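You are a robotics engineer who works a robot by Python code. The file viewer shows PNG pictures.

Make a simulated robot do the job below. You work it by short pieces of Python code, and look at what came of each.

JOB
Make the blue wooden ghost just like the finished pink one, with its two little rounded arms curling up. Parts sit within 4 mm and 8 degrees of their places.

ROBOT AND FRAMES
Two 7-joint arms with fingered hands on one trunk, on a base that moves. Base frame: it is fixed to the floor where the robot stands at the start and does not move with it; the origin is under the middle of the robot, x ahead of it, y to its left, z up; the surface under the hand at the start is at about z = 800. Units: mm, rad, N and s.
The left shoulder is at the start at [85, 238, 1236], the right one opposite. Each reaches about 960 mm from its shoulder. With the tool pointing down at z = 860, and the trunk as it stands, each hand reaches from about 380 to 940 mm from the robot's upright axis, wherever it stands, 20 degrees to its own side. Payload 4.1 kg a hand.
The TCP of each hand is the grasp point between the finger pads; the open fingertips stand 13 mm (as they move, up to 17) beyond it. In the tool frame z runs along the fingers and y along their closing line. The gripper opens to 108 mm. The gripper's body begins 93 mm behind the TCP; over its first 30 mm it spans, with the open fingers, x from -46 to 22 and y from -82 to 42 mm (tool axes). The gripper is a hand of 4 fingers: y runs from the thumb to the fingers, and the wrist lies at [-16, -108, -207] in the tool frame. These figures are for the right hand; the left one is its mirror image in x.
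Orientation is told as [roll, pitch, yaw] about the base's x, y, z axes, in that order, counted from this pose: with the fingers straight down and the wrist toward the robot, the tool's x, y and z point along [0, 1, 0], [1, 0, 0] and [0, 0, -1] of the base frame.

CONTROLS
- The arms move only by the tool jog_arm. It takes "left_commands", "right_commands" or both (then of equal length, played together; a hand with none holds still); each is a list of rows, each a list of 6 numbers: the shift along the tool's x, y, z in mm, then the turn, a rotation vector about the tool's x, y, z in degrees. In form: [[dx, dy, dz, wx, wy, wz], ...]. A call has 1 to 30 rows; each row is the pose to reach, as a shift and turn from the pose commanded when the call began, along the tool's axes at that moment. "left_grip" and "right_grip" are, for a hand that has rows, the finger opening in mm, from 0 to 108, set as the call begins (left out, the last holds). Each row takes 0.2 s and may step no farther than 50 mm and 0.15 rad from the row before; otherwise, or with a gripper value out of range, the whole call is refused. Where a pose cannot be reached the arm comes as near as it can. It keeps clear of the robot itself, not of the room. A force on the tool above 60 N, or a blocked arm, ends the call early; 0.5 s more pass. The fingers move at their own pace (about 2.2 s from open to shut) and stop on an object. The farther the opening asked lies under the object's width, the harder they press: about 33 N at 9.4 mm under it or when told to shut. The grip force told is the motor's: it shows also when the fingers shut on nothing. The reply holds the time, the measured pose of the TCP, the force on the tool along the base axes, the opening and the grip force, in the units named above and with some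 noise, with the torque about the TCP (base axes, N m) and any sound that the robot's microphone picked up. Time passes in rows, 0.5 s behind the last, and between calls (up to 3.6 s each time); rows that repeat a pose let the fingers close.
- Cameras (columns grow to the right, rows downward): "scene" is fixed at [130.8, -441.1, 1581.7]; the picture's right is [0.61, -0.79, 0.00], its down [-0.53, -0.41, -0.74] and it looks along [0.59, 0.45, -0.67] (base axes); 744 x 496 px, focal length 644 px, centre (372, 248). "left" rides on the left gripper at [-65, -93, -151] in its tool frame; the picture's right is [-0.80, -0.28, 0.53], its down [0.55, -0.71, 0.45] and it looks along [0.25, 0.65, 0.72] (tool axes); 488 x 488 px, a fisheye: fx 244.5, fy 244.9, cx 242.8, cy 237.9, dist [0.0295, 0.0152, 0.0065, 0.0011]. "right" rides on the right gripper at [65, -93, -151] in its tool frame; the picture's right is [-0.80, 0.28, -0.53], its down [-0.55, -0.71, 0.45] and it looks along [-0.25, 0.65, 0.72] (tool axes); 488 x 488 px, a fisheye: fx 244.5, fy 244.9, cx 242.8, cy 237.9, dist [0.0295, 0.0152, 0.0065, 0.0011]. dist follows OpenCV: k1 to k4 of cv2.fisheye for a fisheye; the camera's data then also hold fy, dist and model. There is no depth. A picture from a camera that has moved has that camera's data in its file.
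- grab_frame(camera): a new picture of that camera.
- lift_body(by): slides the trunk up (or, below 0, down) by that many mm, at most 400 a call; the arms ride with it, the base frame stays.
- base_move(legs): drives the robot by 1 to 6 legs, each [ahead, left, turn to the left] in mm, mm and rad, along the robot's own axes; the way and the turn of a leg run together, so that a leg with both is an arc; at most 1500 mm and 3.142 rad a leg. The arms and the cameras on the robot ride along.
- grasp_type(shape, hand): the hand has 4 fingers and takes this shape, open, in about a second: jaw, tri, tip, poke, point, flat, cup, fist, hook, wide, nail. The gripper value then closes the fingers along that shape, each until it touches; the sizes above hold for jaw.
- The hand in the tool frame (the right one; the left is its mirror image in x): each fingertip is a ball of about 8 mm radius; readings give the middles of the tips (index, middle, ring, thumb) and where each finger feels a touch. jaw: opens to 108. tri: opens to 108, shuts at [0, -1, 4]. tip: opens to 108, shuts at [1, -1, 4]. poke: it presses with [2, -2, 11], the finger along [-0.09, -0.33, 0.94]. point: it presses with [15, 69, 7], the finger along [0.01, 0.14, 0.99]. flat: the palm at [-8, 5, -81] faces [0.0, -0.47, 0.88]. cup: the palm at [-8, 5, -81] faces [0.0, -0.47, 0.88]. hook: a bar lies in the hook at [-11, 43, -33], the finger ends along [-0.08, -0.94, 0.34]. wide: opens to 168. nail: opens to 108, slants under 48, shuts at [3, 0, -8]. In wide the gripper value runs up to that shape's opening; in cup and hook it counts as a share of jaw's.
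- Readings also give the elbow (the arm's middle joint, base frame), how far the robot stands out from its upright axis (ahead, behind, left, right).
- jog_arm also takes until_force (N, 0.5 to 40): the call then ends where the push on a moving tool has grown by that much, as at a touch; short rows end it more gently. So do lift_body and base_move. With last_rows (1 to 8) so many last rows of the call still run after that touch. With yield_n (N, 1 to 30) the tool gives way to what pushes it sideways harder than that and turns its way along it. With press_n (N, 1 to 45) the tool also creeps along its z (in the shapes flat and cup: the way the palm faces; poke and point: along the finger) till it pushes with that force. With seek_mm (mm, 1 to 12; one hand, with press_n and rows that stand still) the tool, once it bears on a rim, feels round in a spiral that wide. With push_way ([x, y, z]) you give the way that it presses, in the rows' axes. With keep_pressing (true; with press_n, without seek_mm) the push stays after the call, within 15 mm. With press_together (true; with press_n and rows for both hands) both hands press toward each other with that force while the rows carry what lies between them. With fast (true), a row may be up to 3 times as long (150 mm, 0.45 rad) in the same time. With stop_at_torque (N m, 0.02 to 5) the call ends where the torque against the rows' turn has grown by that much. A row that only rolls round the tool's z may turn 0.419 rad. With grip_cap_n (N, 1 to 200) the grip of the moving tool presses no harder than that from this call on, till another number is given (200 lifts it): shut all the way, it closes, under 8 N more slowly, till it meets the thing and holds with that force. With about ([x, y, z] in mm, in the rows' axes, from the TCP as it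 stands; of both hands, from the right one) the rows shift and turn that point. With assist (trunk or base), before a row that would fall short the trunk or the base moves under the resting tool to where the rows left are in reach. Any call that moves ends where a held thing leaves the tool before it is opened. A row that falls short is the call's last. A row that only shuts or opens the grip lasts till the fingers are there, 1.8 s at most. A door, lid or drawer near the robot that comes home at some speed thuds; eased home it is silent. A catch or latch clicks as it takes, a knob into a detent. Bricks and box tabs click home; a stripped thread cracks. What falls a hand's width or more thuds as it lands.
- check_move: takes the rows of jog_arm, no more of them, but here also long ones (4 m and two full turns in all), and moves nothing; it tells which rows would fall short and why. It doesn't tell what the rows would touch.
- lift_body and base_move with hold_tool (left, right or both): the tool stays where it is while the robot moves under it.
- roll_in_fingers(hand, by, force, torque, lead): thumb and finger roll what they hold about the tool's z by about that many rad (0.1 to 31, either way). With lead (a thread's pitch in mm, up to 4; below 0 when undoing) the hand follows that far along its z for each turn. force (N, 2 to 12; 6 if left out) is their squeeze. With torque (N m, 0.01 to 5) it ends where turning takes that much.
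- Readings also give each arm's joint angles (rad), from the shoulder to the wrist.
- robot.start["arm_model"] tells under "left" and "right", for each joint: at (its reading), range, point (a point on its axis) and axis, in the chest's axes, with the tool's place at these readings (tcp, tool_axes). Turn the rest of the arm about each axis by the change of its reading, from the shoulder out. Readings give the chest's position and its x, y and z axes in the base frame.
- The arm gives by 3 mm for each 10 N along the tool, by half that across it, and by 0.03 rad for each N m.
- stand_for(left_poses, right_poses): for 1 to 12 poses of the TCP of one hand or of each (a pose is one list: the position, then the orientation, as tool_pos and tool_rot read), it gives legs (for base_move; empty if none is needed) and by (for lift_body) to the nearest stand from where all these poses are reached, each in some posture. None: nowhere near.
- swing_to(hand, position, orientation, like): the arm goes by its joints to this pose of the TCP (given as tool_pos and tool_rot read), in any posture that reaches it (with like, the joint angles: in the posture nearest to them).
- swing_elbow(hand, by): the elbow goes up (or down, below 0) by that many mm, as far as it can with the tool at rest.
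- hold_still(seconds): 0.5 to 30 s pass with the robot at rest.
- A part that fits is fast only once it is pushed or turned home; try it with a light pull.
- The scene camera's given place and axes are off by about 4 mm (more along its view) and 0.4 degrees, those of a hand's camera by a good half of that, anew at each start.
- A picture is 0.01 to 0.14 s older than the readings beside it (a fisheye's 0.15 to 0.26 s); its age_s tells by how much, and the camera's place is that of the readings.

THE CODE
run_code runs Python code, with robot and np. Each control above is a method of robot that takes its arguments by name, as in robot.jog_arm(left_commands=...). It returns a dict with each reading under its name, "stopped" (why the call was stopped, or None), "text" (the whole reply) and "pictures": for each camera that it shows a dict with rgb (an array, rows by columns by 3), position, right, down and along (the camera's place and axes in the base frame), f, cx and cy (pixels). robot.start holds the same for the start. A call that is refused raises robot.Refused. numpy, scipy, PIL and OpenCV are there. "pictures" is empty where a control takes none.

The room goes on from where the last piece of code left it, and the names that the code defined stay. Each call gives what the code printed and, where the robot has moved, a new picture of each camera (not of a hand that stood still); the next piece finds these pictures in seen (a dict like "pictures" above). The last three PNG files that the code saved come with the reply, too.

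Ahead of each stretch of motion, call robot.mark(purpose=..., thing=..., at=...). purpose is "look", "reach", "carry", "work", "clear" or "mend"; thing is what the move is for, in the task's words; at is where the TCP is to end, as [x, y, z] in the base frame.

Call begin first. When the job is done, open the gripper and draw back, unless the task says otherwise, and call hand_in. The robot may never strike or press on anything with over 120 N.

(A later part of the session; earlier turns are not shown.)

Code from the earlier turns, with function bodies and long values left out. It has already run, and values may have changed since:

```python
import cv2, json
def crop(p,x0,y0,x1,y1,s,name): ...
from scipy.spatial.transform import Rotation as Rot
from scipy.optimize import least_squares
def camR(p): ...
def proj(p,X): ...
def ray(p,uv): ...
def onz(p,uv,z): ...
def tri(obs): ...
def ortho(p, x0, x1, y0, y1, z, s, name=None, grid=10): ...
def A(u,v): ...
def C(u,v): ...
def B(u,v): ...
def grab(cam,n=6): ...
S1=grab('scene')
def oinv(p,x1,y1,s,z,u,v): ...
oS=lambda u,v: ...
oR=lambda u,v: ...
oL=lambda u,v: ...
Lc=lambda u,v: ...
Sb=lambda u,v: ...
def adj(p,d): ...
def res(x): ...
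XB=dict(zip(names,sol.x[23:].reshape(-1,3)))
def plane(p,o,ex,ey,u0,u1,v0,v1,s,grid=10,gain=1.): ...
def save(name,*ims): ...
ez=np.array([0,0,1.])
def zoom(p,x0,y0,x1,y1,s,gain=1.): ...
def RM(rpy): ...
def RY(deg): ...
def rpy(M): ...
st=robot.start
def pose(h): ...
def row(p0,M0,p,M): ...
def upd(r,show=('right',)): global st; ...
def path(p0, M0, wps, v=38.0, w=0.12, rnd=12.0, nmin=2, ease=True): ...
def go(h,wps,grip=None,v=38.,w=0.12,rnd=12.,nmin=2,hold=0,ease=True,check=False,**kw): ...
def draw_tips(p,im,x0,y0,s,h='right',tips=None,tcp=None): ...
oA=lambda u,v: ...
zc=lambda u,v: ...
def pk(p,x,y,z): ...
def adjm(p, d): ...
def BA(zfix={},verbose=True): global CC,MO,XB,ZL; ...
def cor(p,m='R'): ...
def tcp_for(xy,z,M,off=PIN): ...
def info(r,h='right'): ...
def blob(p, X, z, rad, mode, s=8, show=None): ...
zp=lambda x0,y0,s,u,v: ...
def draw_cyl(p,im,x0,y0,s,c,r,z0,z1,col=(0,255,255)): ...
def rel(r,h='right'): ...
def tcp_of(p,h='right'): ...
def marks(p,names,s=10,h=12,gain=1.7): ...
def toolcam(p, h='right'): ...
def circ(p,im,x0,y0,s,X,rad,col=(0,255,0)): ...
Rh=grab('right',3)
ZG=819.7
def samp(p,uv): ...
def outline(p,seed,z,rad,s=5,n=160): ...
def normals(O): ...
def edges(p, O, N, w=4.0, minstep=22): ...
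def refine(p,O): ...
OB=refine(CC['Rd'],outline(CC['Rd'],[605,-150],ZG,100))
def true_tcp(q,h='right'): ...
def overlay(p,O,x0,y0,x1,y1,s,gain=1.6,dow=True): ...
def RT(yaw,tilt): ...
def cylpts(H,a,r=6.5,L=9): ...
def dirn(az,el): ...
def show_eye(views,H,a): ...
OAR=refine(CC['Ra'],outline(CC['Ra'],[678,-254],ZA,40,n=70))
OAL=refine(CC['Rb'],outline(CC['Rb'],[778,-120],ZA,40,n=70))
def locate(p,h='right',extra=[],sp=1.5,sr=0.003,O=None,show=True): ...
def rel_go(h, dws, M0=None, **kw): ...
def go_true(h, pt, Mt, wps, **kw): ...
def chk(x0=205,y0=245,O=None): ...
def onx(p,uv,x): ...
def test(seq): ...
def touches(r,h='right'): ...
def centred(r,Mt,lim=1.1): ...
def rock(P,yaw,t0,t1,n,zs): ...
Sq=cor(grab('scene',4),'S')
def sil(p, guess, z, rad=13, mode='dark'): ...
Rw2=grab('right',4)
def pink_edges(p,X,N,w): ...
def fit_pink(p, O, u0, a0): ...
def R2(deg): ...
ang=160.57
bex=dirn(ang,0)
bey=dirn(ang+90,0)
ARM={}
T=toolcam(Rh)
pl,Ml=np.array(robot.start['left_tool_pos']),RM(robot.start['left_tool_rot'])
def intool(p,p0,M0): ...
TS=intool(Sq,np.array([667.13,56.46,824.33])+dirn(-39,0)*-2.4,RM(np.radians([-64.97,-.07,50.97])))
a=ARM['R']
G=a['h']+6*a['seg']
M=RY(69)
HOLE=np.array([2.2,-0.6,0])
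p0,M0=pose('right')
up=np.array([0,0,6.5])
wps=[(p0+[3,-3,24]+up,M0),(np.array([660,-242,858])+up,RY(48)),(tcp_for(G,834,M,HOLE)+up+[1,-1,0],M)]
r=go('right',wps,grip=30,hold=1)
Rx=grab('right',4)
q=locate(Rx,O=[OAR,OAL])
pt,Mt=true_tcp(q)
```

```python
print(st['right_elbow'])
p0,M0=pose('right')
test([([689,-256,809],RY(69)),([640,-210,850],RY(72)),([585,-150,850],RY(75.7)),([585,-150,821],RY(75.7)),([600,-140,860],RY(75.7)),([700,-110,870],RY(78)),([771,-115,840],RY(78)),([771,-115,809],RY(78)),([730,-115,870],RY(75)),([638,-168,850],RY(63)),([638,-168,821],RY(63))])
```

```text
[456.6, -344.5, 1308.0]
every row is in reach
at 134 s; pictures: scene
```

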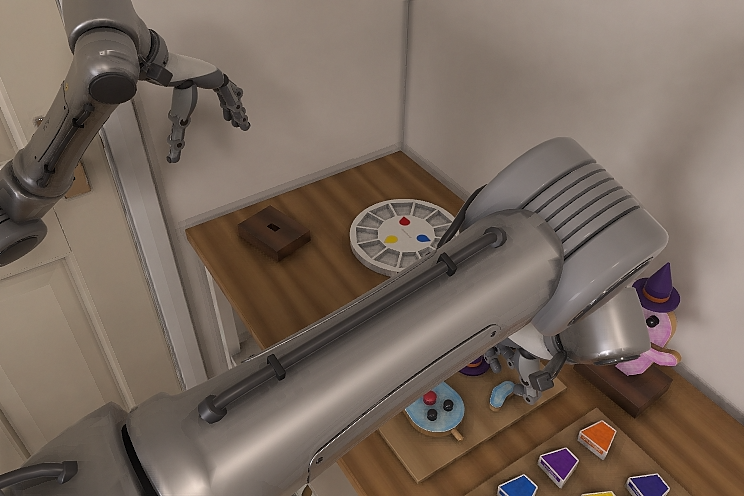

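```python
r=go_true('right',pt,Mt,[(tcp_for(G,811.5,M,HOLE),M)],v=9,ease=False)
r=upd(robot.jog_arm(right_commands=[[0,0,.7,0,0,0]]*5,press_n=3)); info(r)
Rx2=grab('right',2); Rx2=grab('right',4); q=locate(Rx2,O=[OAR,OAL]); pt,Mt=true_tcp(q); print(pt,np.degrees(rpy(Mt)),Mt.T@(G-pt))
save('a.png',overlay(q,OAR,170,235,280,345,9,1.6,False))
```

```text
t 135.1 right pos [692.2, -257.0, 810.8] rpy [-0.29  0.11 69.33] F [-0.3, -0.1, 0.1] M [-0.01, 0.03, -0.04] w 29.6 g 0.0 | stopped: None
t 136.2 right pos [692.2, -257.6, 808.6] rpy [-0.4   0.   69.27] F [0.0, 0.6, 4.3] M [0.06, -0.04, -0.01] w 30.0 g 0.1 | stopped: None
 tips [1.1, 21.5, -8.0] [-0.3, -23.1, -8.3] ['right_touch: [[5.7, 19.7, 0.9], -, -, -]']
  []
locate: n 77 rms px 0.14 shift [-1.03  2.28 -0.07] deg [-0.07  0.09 -0.09]
[ 691.48 -254.15  809.31] [-0.34 -0.05 69.16] [ 3.48 -3.1  -9.92]
at 136 s; pictures: scene, right, a.png
```

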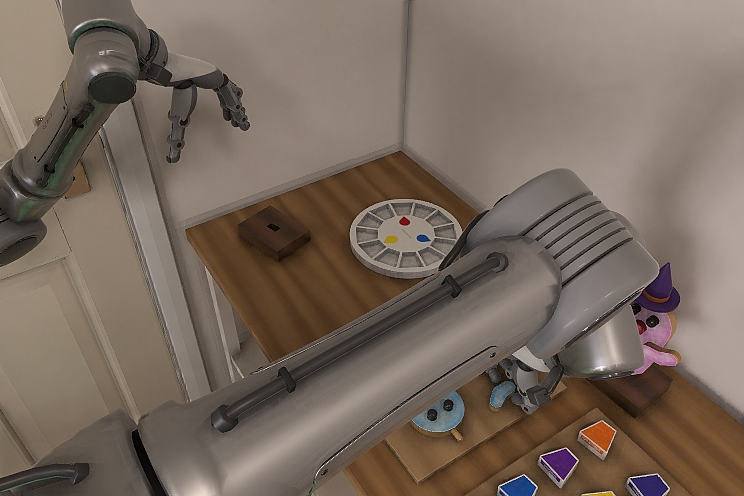

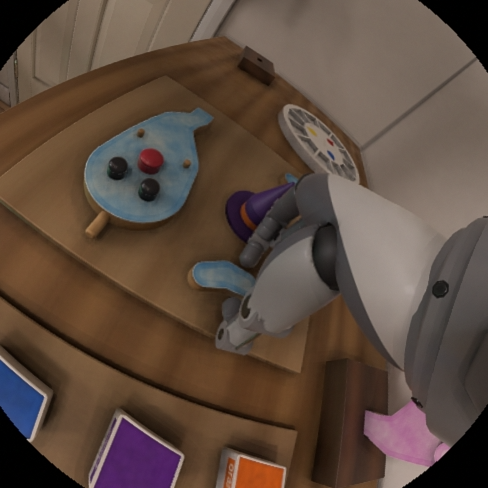

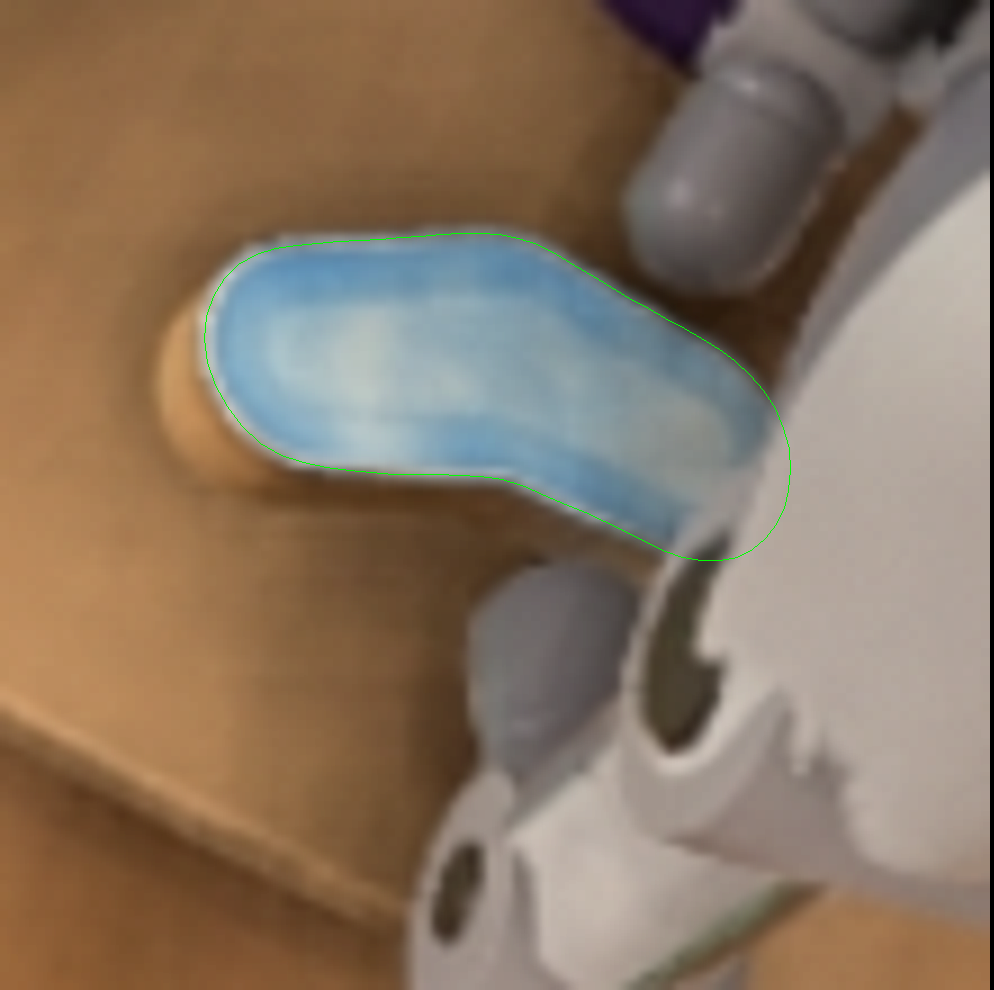

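```python
r=upd(robot.jog_arm(right_commands=[[0.3,-1.4,0,0,0,0],[0.6,-2.6,0,0,0,0]],press_n=2))
r=upd(robot.jog_arm(right_commands=[[0,0,0,0,0,0]]*8,right_grip=0,grip_cap_n=6,press_n=3)); info(r)
robot.mark(purpose='carry',thing='first blue arm',at=[586,-152,821])
r=upd(robot.jog_arm(right_commands=[[0,0,-z,0,0,0] for z in (3,9,16)])); info(r); centred(r,Mt)
def arm_in_hand(p,a,x0=None):
    # pose of the held arm in the tool frame: hole (x,y), top z, turn, tilt about tool y
    T=toolcam(p); O=a['O']; N=np.cross(normals(O),ez); s=a['seg']; sg=1 if a is ARM['R'] else -1
    Mq=RY(np.degrees(np.arctan2(s[1],s[0]))-90*sg); L=(O-a['h'])@Mq; NL=N@Mq   # tool axes for a square pinch
    x=np.array([2.2-5.5*sg,-.5,-10.3,0,0]) if x0 is None else x0.copy()
    def X3(x):
        Rm=Rot.from_euler('zy',x[3:5],degrees=True).as_matrix(); return L@Rm.T+x[:3],NL@Rm.T
    for w in (7,4,2,2):
        X,Nn=X3(x); e,n,ok=edges2(T,X,Nn,w)
        x=least_squares(lambda x:np.r_[((proj(T,X3(x)[0])-e)*n).sum(1)[ok]/.4,(x[2]+10.3)/.5,x[4]/3],x,loss='soft_l1').x
    print('in hand: hole',x[:2],'top',x[2].round(1),'turn',x[3].round(1),'tilt',x[4].round(1),'n',ok.sum(),'rms',np.std(((proj(T,X3(x)[0])-e)*n).sum(1)[ok]).round(2))
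    return x,X3(x)[0]
def edges2(p,O,N,w):
    uv=proj(p,O); n=proj(p,O+N*.5)-uv; t=proj(p,O+normals(O)*.5)-uv; t/=np.linalg.norm(t,axis=1)[:,None]; n=n-(n*t).sum(1)[:,None]*t; n/=np.linalg.norm(n,axis=1)[:,None]
    return edges(p,O,N,w)
Ry=grab('right',2); Ry=grab('right',4); xa,Xa=arm_in_hand(Ry,a)
save('a.png',overlay(toolcam(Ry),Xa,170,235,280,345,9,1.6,False))
```

```text
t 136.9 right pos [692.2, -260.1, 809.5] rpy [-0.4  -0.11 69.27] F [0.5, 1.3, 4.1] M [0.13, 0.01, -0.01] w 29.9 g 0.1 | stopped: None
t 139.5 right pos [691.0, -259.0, 807.1] rpy [-0.4   0.   69.16] F [0.2, -0.3, 3.1] M [0.06, 0.0, -0.01] w 17.4 g 6.0 | stopped: None
 tips [2.6, 16.6, -7.5] [1.7, -16.4, -9.8] ['right_touch: [[2.7, 11.1, -5.7], -, -, [2.1, -9.0, -8.9]]']
  []
t 140.5 right pos [690.0, -258.9, 823.6] rpy [-0.4   0.11 69.27] F [-0.3, -0.1, 0.0] M [-0.07, 0.01, 0.0] w 17.3 g 6.3 | stopped: None
 tips [2.6, 16.6, -7.5] [1.1, -15.3, -8.8] ['right_touch: [[2.6, 10.6, -8.0], -, -, [1.8, -9.4, -8.7]]']
  []
contact offset (base axes) [-0.33  0.12  0.2 ]
in hand: hole [-2.29 -0.66] top -10.0 turn -4.4 tilt -0.0 n 41 rms 0.09
at 140 s; pictures: scene, right, a.png
```

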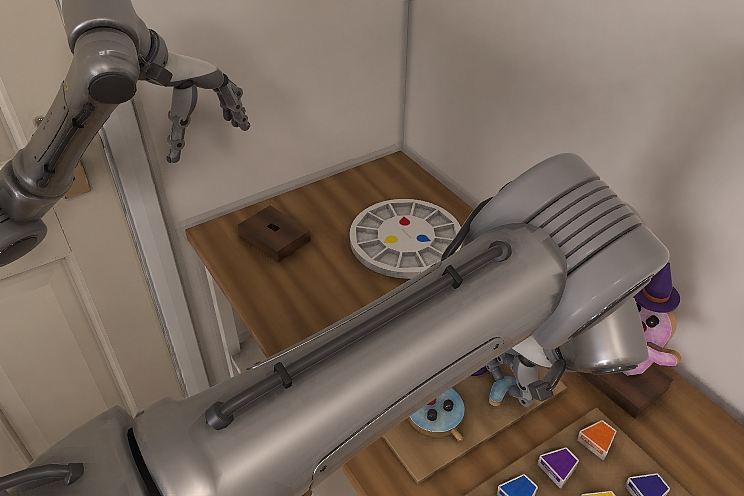

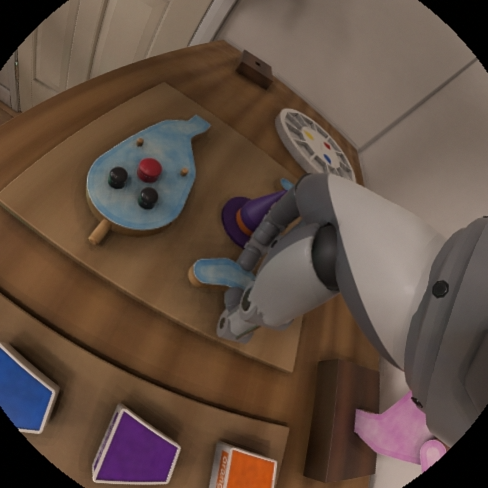

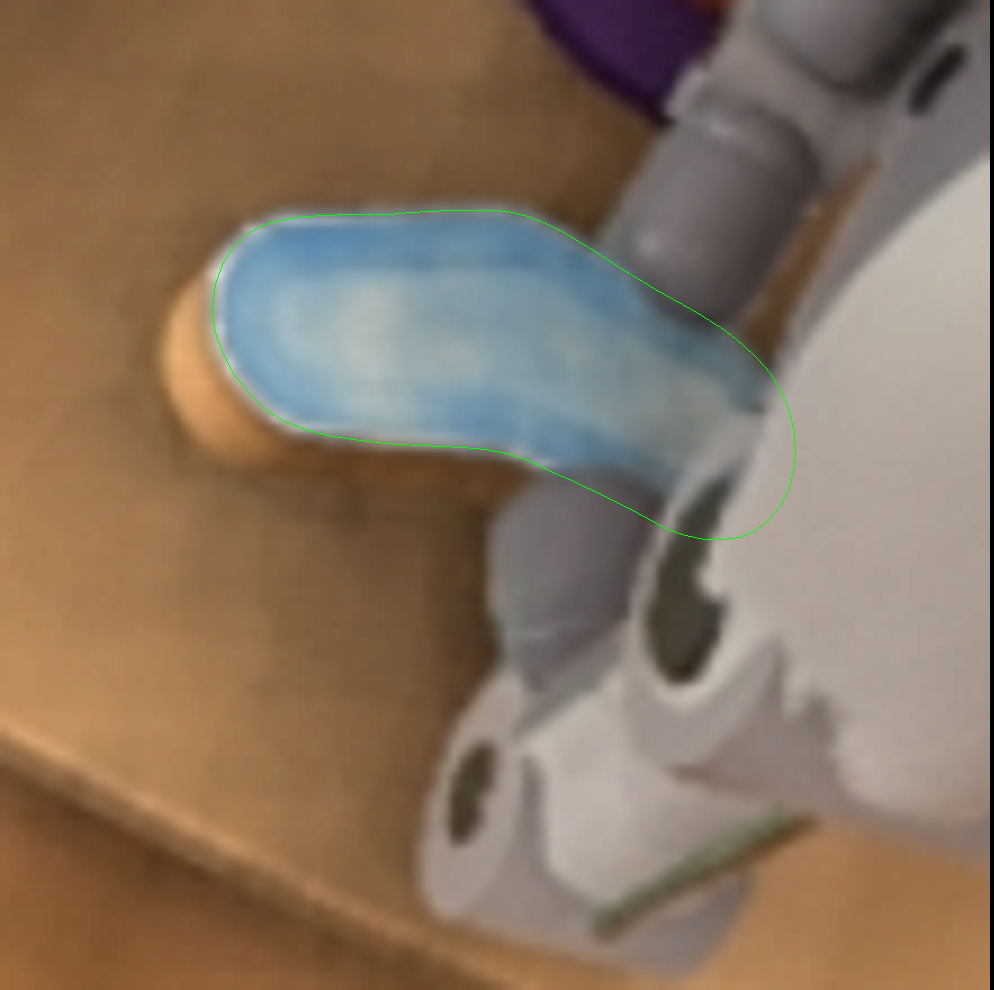

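```python
def arm_target(a,xa,z):
    sg=1 if a is ARM['R'] else -1
    az=np.degrees(np.arctan2(a['seg'][1],a['seg'][0]))+a['turn']; M=RY(az-90*sg+xa[3]); return tcp_for(XB[a['dw']],z,M,[xa[0],xa[1],0]),M
p0,M0=pose('right'); tp_,M=arm_target(a,xa,841); print(tp_,np.degrees(rpy(M)))
r=go('right',[(p0+[-8,0,24],M0),([610,-178,850],M),(tp_+[0,-3,0],M)],v=30,hold=1); info(r)
Rz=grab('right',2); Rz=grab('right',4); q=locate(Rz); pt,Mt=true_tcp(q); xa,Xa=arm_in_hand(Rz,a,xa)
tp_,M=arm_target(a,xa,841); print('true',pt,np.degrees(rpy(Mt)),'want',tp_,np.degrees(rpy(M)))
im=overlay(q,OB,160,200,290,345,7,1.6); cv2.polylines(im,[((proj(toolcam(q),Xa)-[160,200]+.5)*7).astype(np.int32)],True,(0,255,255),1); save('a.png',im)
```

```text
[ 586.32 -148.53  841.  ] [ 0.    0.   77.19]
t 142.7 right pos [585.9, -152.6, 840.8] rpy [ 0.06 -0.17 77.12] F [-0.4, 0.8, -0.7] M [0.02, -0.05, 0.01] w 17.3 g 5.3 | stopped: None
 tips [2.6, 16.6, -7.5] [1.1, -15.3, -8.8] ['right_touch: [[2.1, 11.3, -7.9], -, -, [2.4, -8.9, -8.6]]']
  []
locate: n 73 rms px 0.1 shift [-0.28  1.86 -1.73] deg [0.05 0.03 0.02]
in hand: hole [-2.42 -0.56] top -10.1 turn -4.0 tilt -1.3 n 39 rms 0.1
true [ 586.33 -148.83  841.03] [ 0.21 -0.18 77.23] want [ 586.17 -148.62  841.  ] [ 0.    0.   77.61]
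at 143 s; pictures: scene, right, a.png
```

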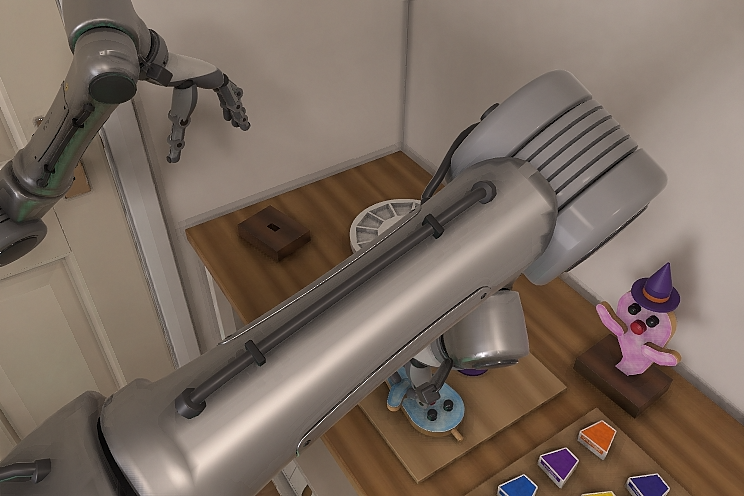

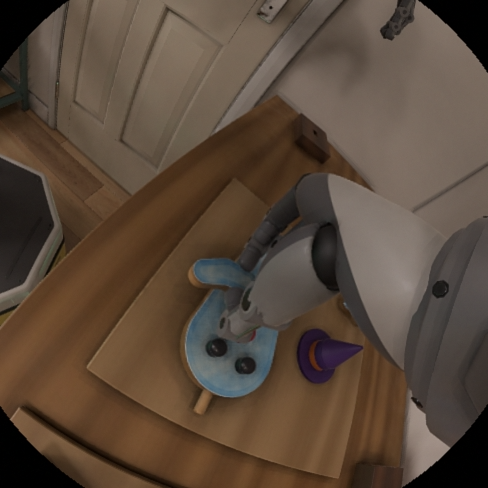

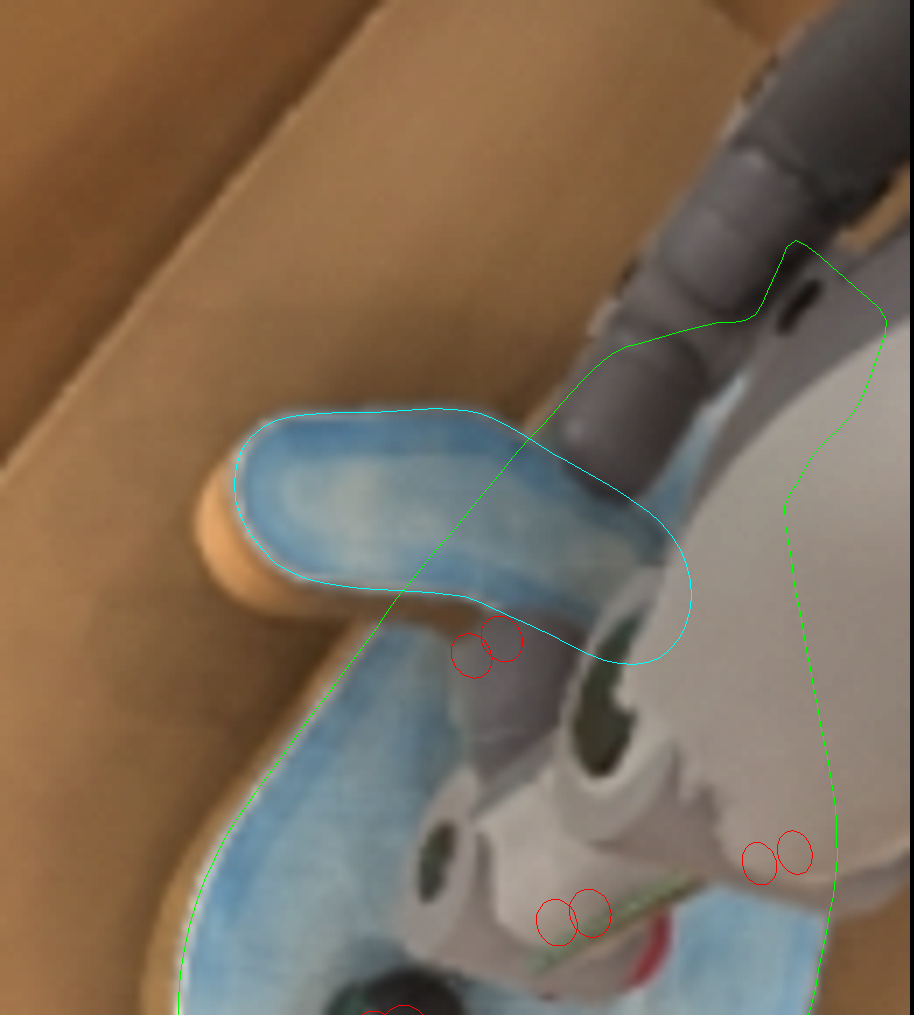

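```python
rows=[[0,0,z,0,0,-0.3] for z in (4,9,12,14,15.5,17,18.5,20,21.5,23)]
r=upd(robot.jog_arm(right_commands=rows,until_force=2.5)); info(r)
Rz=grab('right',2); Rz=grab('right',4); q=locate(Rz); pt,Mt=true_tcp(q); xa,Xa=arm_in_hand(Rz,a,xa)
tp_,M=arm_target(a,xa,821); print('true',pt,np.degrees(rpy(Mt)),'want',tp_,np.degrees(rpy(M)))
im=overlay(q,OB,160,200,290,365,7,1.6); cv2.polylines(im,[((proj(toolcam(q),Xa)-[160,200]+.5)*7).astype(np.int32)],True,(0,255,255),1); save('a.png',im)
```

```text
t 145.1 right pos [587.2, -152.1, 823.0] rpy [ 0.    0.   77.01] F [0.4, -0.1, 1.6] M [-0.03, 0.02, -0.01] w 17.3 g 5.9 | stopped: stopped in row 10 (right hand): the force on the tool changed by as much as was asked; the commanded pose now lies on the row's line, as far along as the tool got
 tips [2.6, 16.6, -7.5] [1.1, -15.3, -8.8] ['right_touch: [[1.9, 10.5, -8.1], -, -, [2.1, -9.1, -9.3]]']
  ["stopped in row 10 (right hand): the force on the tool changed by as much as was asked; the commanded pose now lies on the row's line, as far along as the tool got"]
locate: n 74 rms px 0.11 shift [-0.56  4.38 -0.23] deg [-0.01  0.    0.04]
in hand: hole [-2.38 -0.42] top -10.1 turn -4.0 tilt -1.7 n 39 rms 0.1
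true [ 586.43 -148.    822.28] [ 0.12 -0.03 77.14] want [ 586.17 -148.76  821.  ] [ 0.    0.   77.59]
at 145 s; pictures: scene, right, a.png
```

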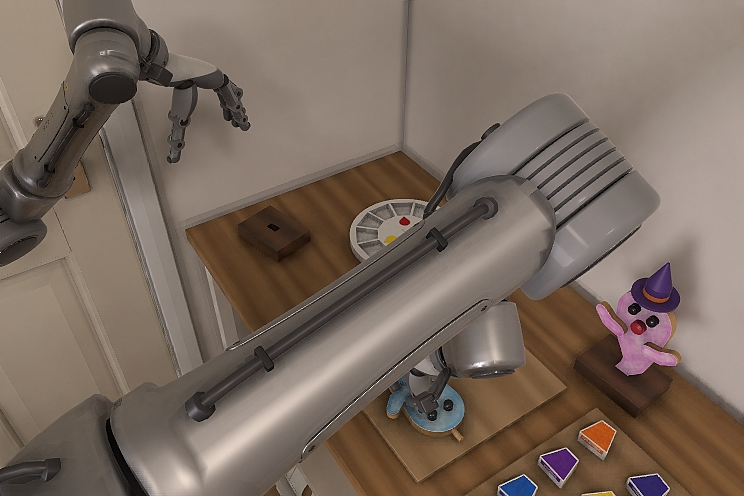

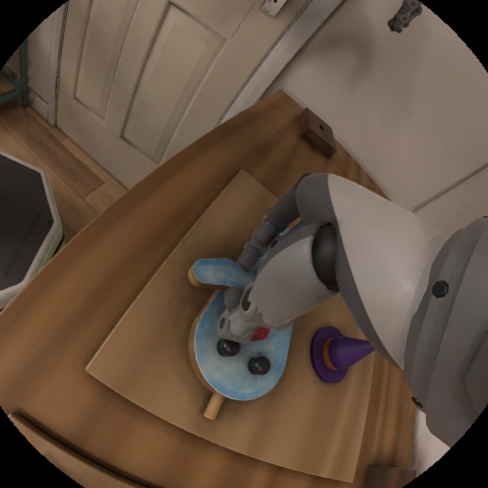

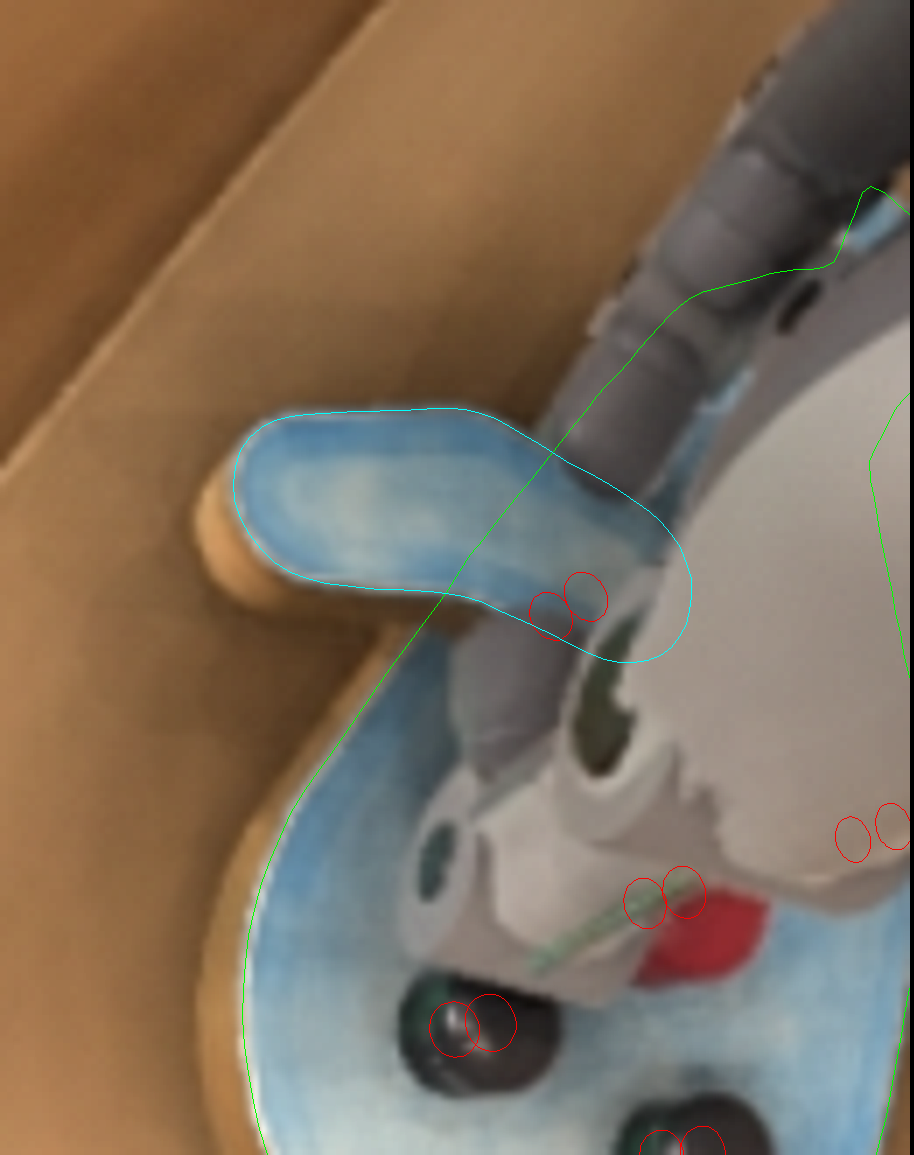

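```python
robot.mark(purpose='work',thing='first blue arm',at=[587,-152,821])
r=upd(robot.jog_arm(right_commands=[[0,0,0,0,0,0]]*5,press_n=6)); info(r)
Rz=grab('right',2); Rz=grab('right',4); q=locate(Rz); pt,Mt=true_tcp(q); xa,Xa=arm_in_hand(Rz,a,xa)
tp_,M=arm_target(a,xa,821); print('true',pt,np.degrees(rpy(Mt)),'want',tp_,np.degrees(rpy(M)))
```

```text
t 146.3 right pos [587.4, -151.8, 822.0] rpy [ 0.06  0.29 77.06] F [-0.9, 0.4, 5.3] M [-0.22, 0.02, -0.08] w 17.3 g 5.9 | stopped: None
 tips [2.6, 16.6, -7.5] [1.1, -15.3, -8.8] ['right_touch: [[2.2, 10.7, -8.1], -, -, [1.6, -10.1, -8.7]]']
  []
locate: n 74 rms px 0.11 shift [-1.03  3.59 -0.24] deg [0.04 0.   0.03]
in hand: hole [-2.56 -0.43] top -10.0 turn -2.4 tilt -4.9 n 39 rms 0.12
true [ 586.2  -147.64  821.51] [ 0.1   0.14 77.07] want [ 585.98 -148.78  821.  ] [ 0.    0.   79.17]
at 146 s; pictures: scene
```

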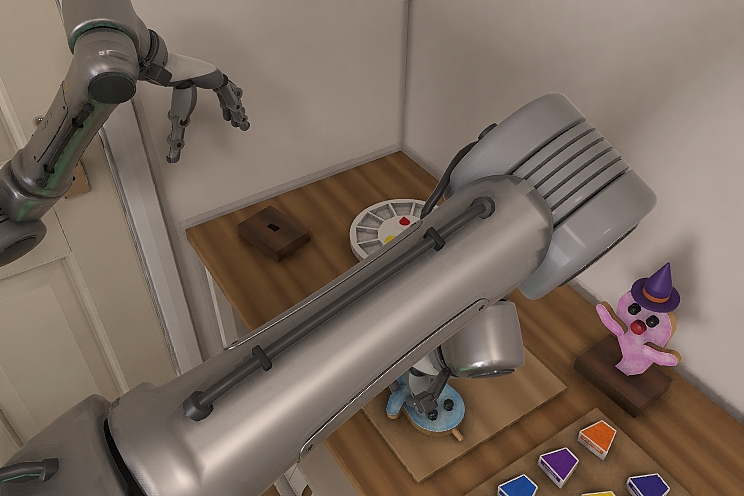

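```python
r=upd(robot.jog_arm(right_commands=[[0,0,-2,0,0,0],[0,0,-2.5,0,0,0],[0,0,-4,0,0,0],[0,0,-11,0,0,0],[-2.5,-.3,-17,0,0,0],[-5,-.6,-17.5,0,0,0]],right_grip=25)); info(r)
def arm_on_body(p,a):
    q=locate(p); O=a['O']; L=O-a['h']; N=np.cross(normals(O),ez); x=np.array([0,0,ZG+11.3,a['turn'],0.]); side=np.cross(ez,R2(a['turn'])@a['seg']); D=XB[a['dw']]*[1,1,0]
    def X3(x):
        Rm=Rot.from_rotvec(np.radians(x[4])*side).as_matrix()@R2(x[3]); return L@Rm.T+D+x[:3],N@Rm.T
    for w in (6,4,2,2):
        X,Nn=X3(x); e,n,ok=edges(q,X,Nn,w)
        x=least_squares(lambda x:np.r_[((proj(q,X3(x)[0])-e)*n).sum(1)[ok]/.4,x[:2]/.4,(x[2]-ZG-11.3)/1.5,x[4]/3],x,loss='soft_l1').x
    print('on body: offset',x[:2],'top above face',(x[2]-ZG).round(1),'angle error',(x[3]-a['turn']).round(1),'droop',x[4].round(1),'n',ok.sum())
    return q,x,X3(x)[0]
Rz=grab('right',2); Rz=grab('right',4); q,xb,Xb=arm_on_body(Rz,a); pt,Mt=true_tcp(q); print(pt,Mt.T@(XB[a['dw']]-pt))
im=overlay(q,OB,160,220,290,365,7,1.6); cv2.polylines(im,[((proj(q,Xb)-[160,220]+.5)*7).astype(np.int32)],True,(0,255,255),1); save('a.png',im)
```

```text
t 148.1 right pos [592.4, -153.3, 836.8] rpy [ 0.   -0.23 77.23] F [-0.6, -0.5, 0.8] M [-0.03, 0.02, 0.0] w 24.4 g 0.1 | stopped: None
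 tips [2.4, 20.1, -8.3] [-0.3, -20.0, -9.4] []
  []
locate: n 76 rms px 0.13 shift [-0.66  4.    0.34] deg [ 0.08 -0.03 -0.02]
on body: offset [-2.38  6.87] top above face 6.3 angle error -1.9 droop 24.4 n 53
[ 590.12 -148.91  837.27] [ 1.45 -1.18 10.28]
at 148 s; pictures: scene, right, a.png
```

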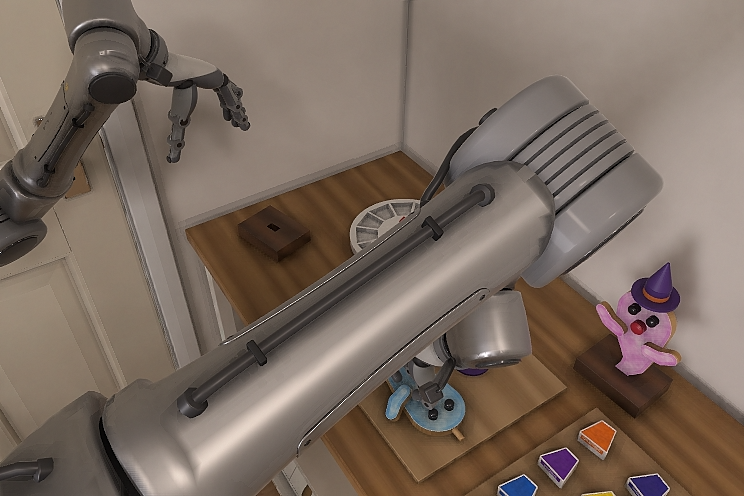

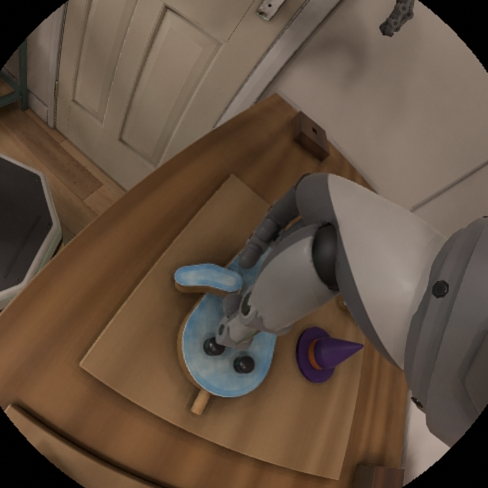

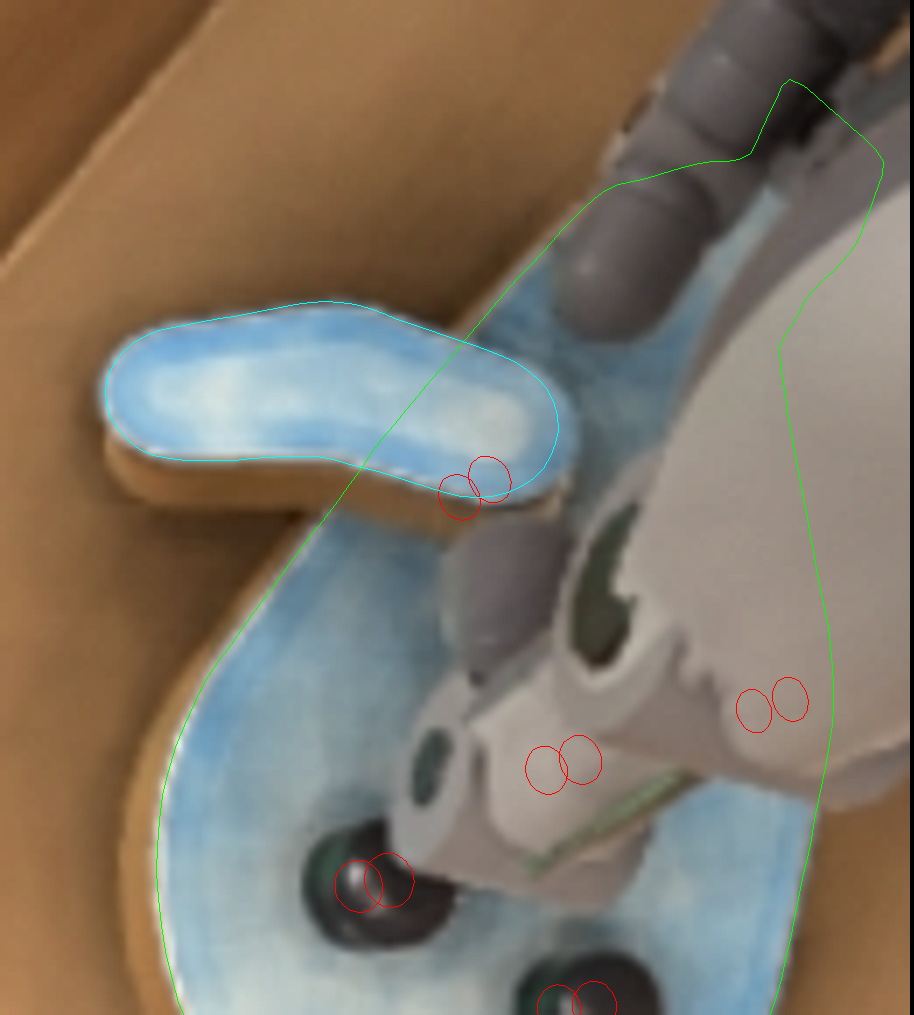

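```python
Sz=grab('scene',6); Sb_=locate(Sz,h='scene',sp=2,sr=0.002)
def fit6(views,a,x0,zprior=None):
    O=a['O']; L=O-a['h']; N=np.cross(normals(O),ez); x=np.array(x0,float); sd=np.cross(ez,a['seg'])
    def Rm(x): return R2(x[3])@Rot.from_rotvec(np.radians(x[4])*sd).as_matrix()@Rot.from_rotvec(np.radians(x[5])*a['seg']).as_matrix()
    X3=lambda x:(L@Rm(x).T+x[:3],N@Rm(x).T)
    for w in (5,3,2,2):
        X,Nn=X3(x); E=[edges(p,X,Nn,w if p.get('model') else w/2) for p in views]
        x=least_squares(lambda x:np.concatenate([((proj(p,X3(x)[0])-e)*n).sum(1)[ok]/.3 for p,(e,n,ok) in zip(views,E)]+[[x[5]/10]]),x,loss='soft_l1').x
    print('hole top',x[:3],'turn',x[3].round(1),'droop',x[4].round(1),'roll',x[5].round(1),[e[2].sum() for e in E],'hole mouth',x[:3]-Rm(x)@[0,0,11.3],'tip bottom z',(X3(x)[0]-Rm(x)@[0,0,11.3])[:,2].min().round(1))
    return x,X3(x)[0],Rm(x)
x6,X6,Rm6=fit6([q,Sb_],a,[582,-147,834,5,24,0]); print(XB['dB'])
i1=zoom(q,165,250,265,320,9,1.7); i2=zoom(Sb_,375,375,435,435,11,1.7)
for im,p,x0,y0,s in ((i1,q,165,250,9),(i2,Sb_,375,375,11)):
    for dz in (0,11.3): cv2.polylines(im,[((proj(p,X6-Rm6@[0,0,dz])-[x0,y0]+.5)*s).astype(np.int32)],True,(0,255,255) if dz==0 else (255,255,0),1)
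    draw_cyl(p,im,x0,y0,s,XB['dB'],2.8,ZG,825.7,(255,0,0))
save('a.png',i1,i2); save('b.png',zoom(q,195,260,255,320,14,2))
```

```text
locate: n 75 rms px 0.1 shift [-2.08 -0.08  1.19] deg [-0.01  0.01  0.04]
hole top [ 583.38 -147.93  836.35] turn 4.1 droop 25.6 roll 5.4 [np.int64(51), np.int64(49)] hole mouth [ 587.95 -149.91  826.21] tip bottom z 808.6
[ 588.41 -149.68  826.99]
at 148 s; pictures: a.png, b.png
```

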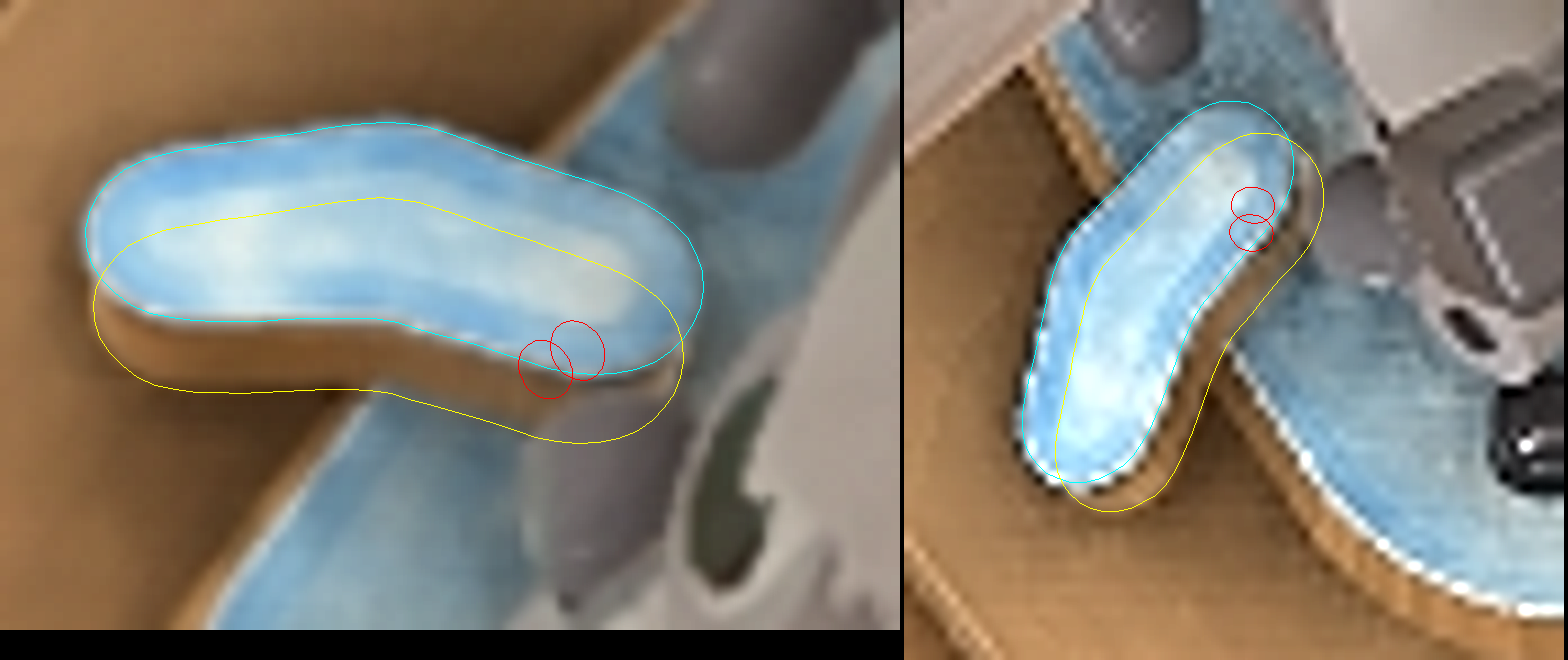

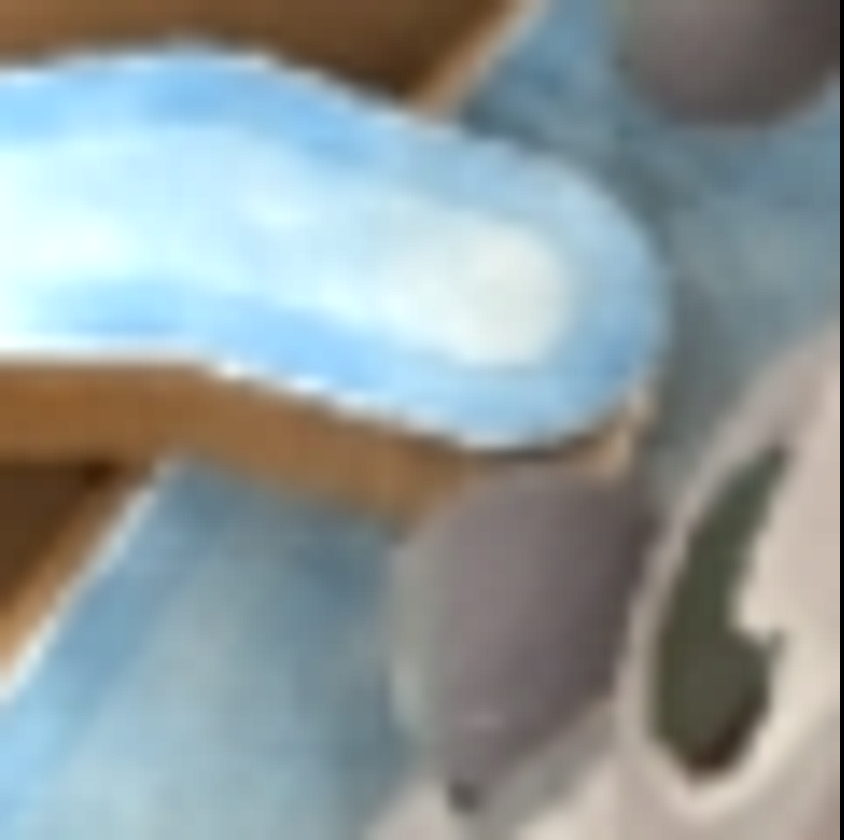

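```python
robot.mark(purpose='mend',thing='first blue arm',at=[588,-152,832])
M=RY(77.3); PB=np.array([3,-.5,0]); s0=np.array([580.8,-147.3]); e=dirn(-18,0)[:2]
r=go_true('right',pt,Mt,[(pt+[0,0,7.5],M),(tcp_for(s0,844,M,PB),M)],v=7,rnd=0,ease=False)
r=upd(robot.jog_arm(right_commands=[[0,0,0,0,0,0],[0,0,0,0,0,0],[0,0,1,0,0,0],[0,0,2.5,0,0,0]],right_grip=0,grip_cap_n=8)); info(r)
Rz=grab('right',2); Rz=grab('right',4); q=locate(Rz); pt,Mt=true_tcp(q); print(pt,pt+Mt@PB)
Sb_=locate(grab('scene',4),h='scene',sp=2,sr=0.002,show=False); x6,X6,Rm6=fit6([q,Sb_],a,x6)
save('a.png',zoom(q,165,250,265,330,9,1.7),zoom(Sb_,375,365,445,435,9,1.7))
```

```text
t 149.0 right pos [586.0, -151.7, 843.2] rpy [-0.17  0.17 77.64] F [-0.8, 0.7, 0.1] M [-0.03, -0.01, 0.0] w 24.4 g 0.1 | stopped: None
t 150.9 right pos [585.5, -151.4, 840.3] rpy [-0.17  0.17 77.64] F [0.3, -0.1, 0.0] M [0.01, 0.02, 0.03] w 0.0 g 8.1 | stopped: None
 tips [2.8, 4.9, -7.7] [2.8, -5.6, -9.3] []
  []
locate: n 75 rms px 0.11 shift [-0.63  5.1   0.05] deg [ 0.13 -0.02 -0.01]
[ 583.53 -147.38  840.69] [ 580.49 -147.23  840.68]
hole top [ 583.53 -147.79  835.75] turn 4.5 droop 24.9 roll 5.5 [np.int64(47), np.int64(48)] hole mouth [ 587.98 -149.73  825.54] tip bottom z 808.4
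at 151 s; pictures: scene, right, a.png
```

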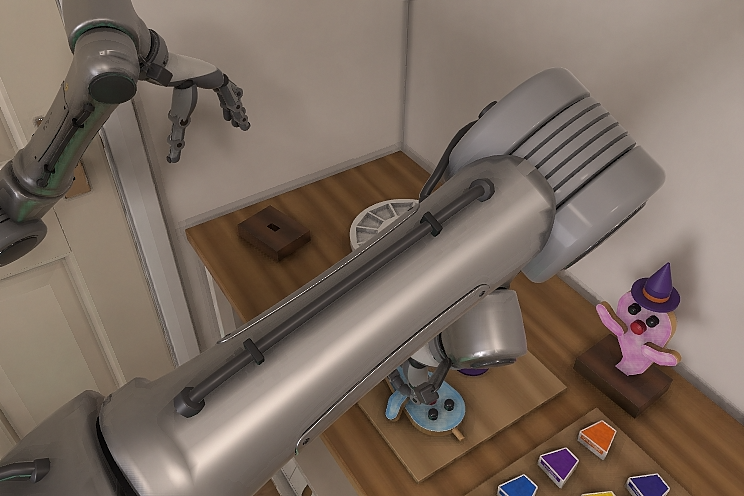

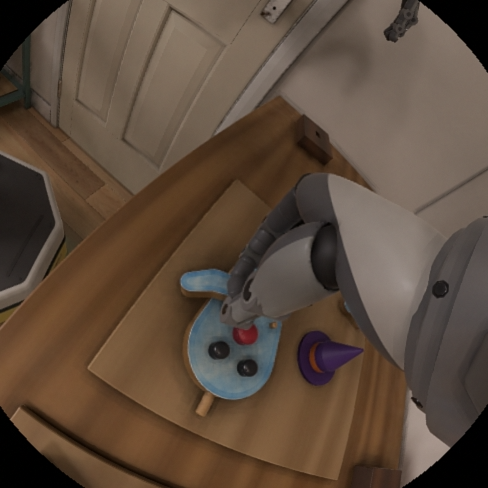

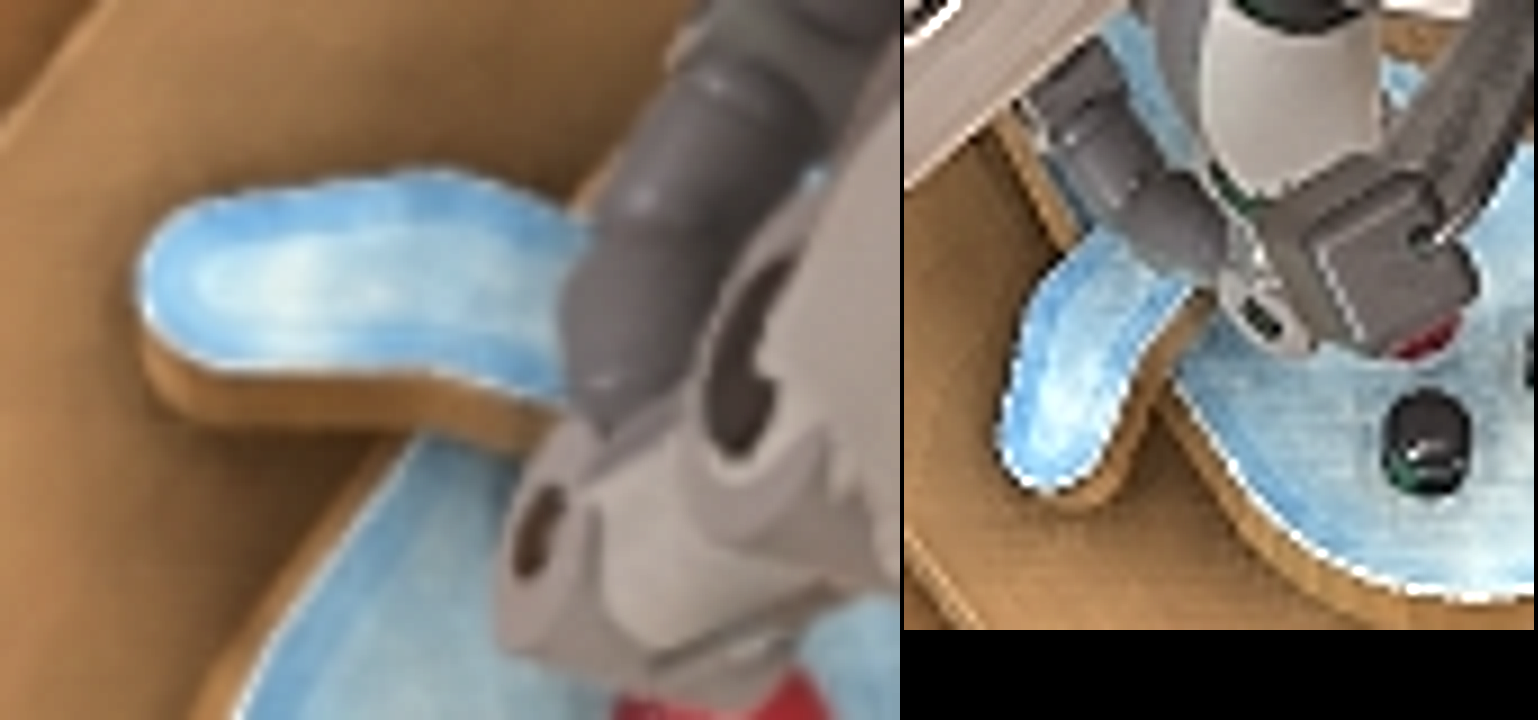

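```python
e3=dirn(-18,0)
r=rel_go('right',[e3*h+[0,0,-z] for h,z in ((0,1.5),(.3,2.7),(1.8,3.9),(3.0,5.0),(3.8,6.0))],M0=Mt,until_force=2.5); info(r)
Rz=grab('right',2); Rz=grab('right',4); q=locate(Rz); pt,Mt=true_tcp(q); print(pt,pt+Mt@PB)
Sb_=locate(grab('scene',4),h='scene',sp=2,sr=0.002,show=False); x6,X6,Rm6=fit6([q,Sb_],a,[586,-148.5,834,5,13,3])
i1=zoom(q,165,250,265,330,9,1.7); i2=zoom(Sb_,375,365,445,435,9,1.7)
for im,p,x0,y0,s in ((i1,q,165,250,9),(i2,Sb_,375,365,9)): cv2.polylines(im,[((proj(p,X6)-[x0,y0]+.5)*s).astype(np.int32)],True,(0,255,255),1)
save('a.png',i1,i2)
```

```text
t 152.4 right pos [589.6, -153.3, 835.0] rpy [-0.17  0.17 77.64] F [0.6, 0.1, 1.0] M [0.0, -0.01, -0.02] w 0.0 g 8.1 | stopped: None
 tips [2.8, 4.9, -7.7] [2.8, -5.6, -9.3] []
  []
locate: n 75 rms px 0.11 shift [-1.76  3.86 -0.76] deg [0.06 0.03 0.  ]
[ 587.65 -148.7   836.15] [ 584.61 -148.55  836.15]
hole top [ 584.   -148.62  836.54] turn 2.8 droop 23.1 roll 4.0 [np.int64(47), np.int64(46)] hole mouth [ 588.15 -150.34  826.17] tip bottom z 810.1
at 152 s; pictures: scene, right, a.png
```

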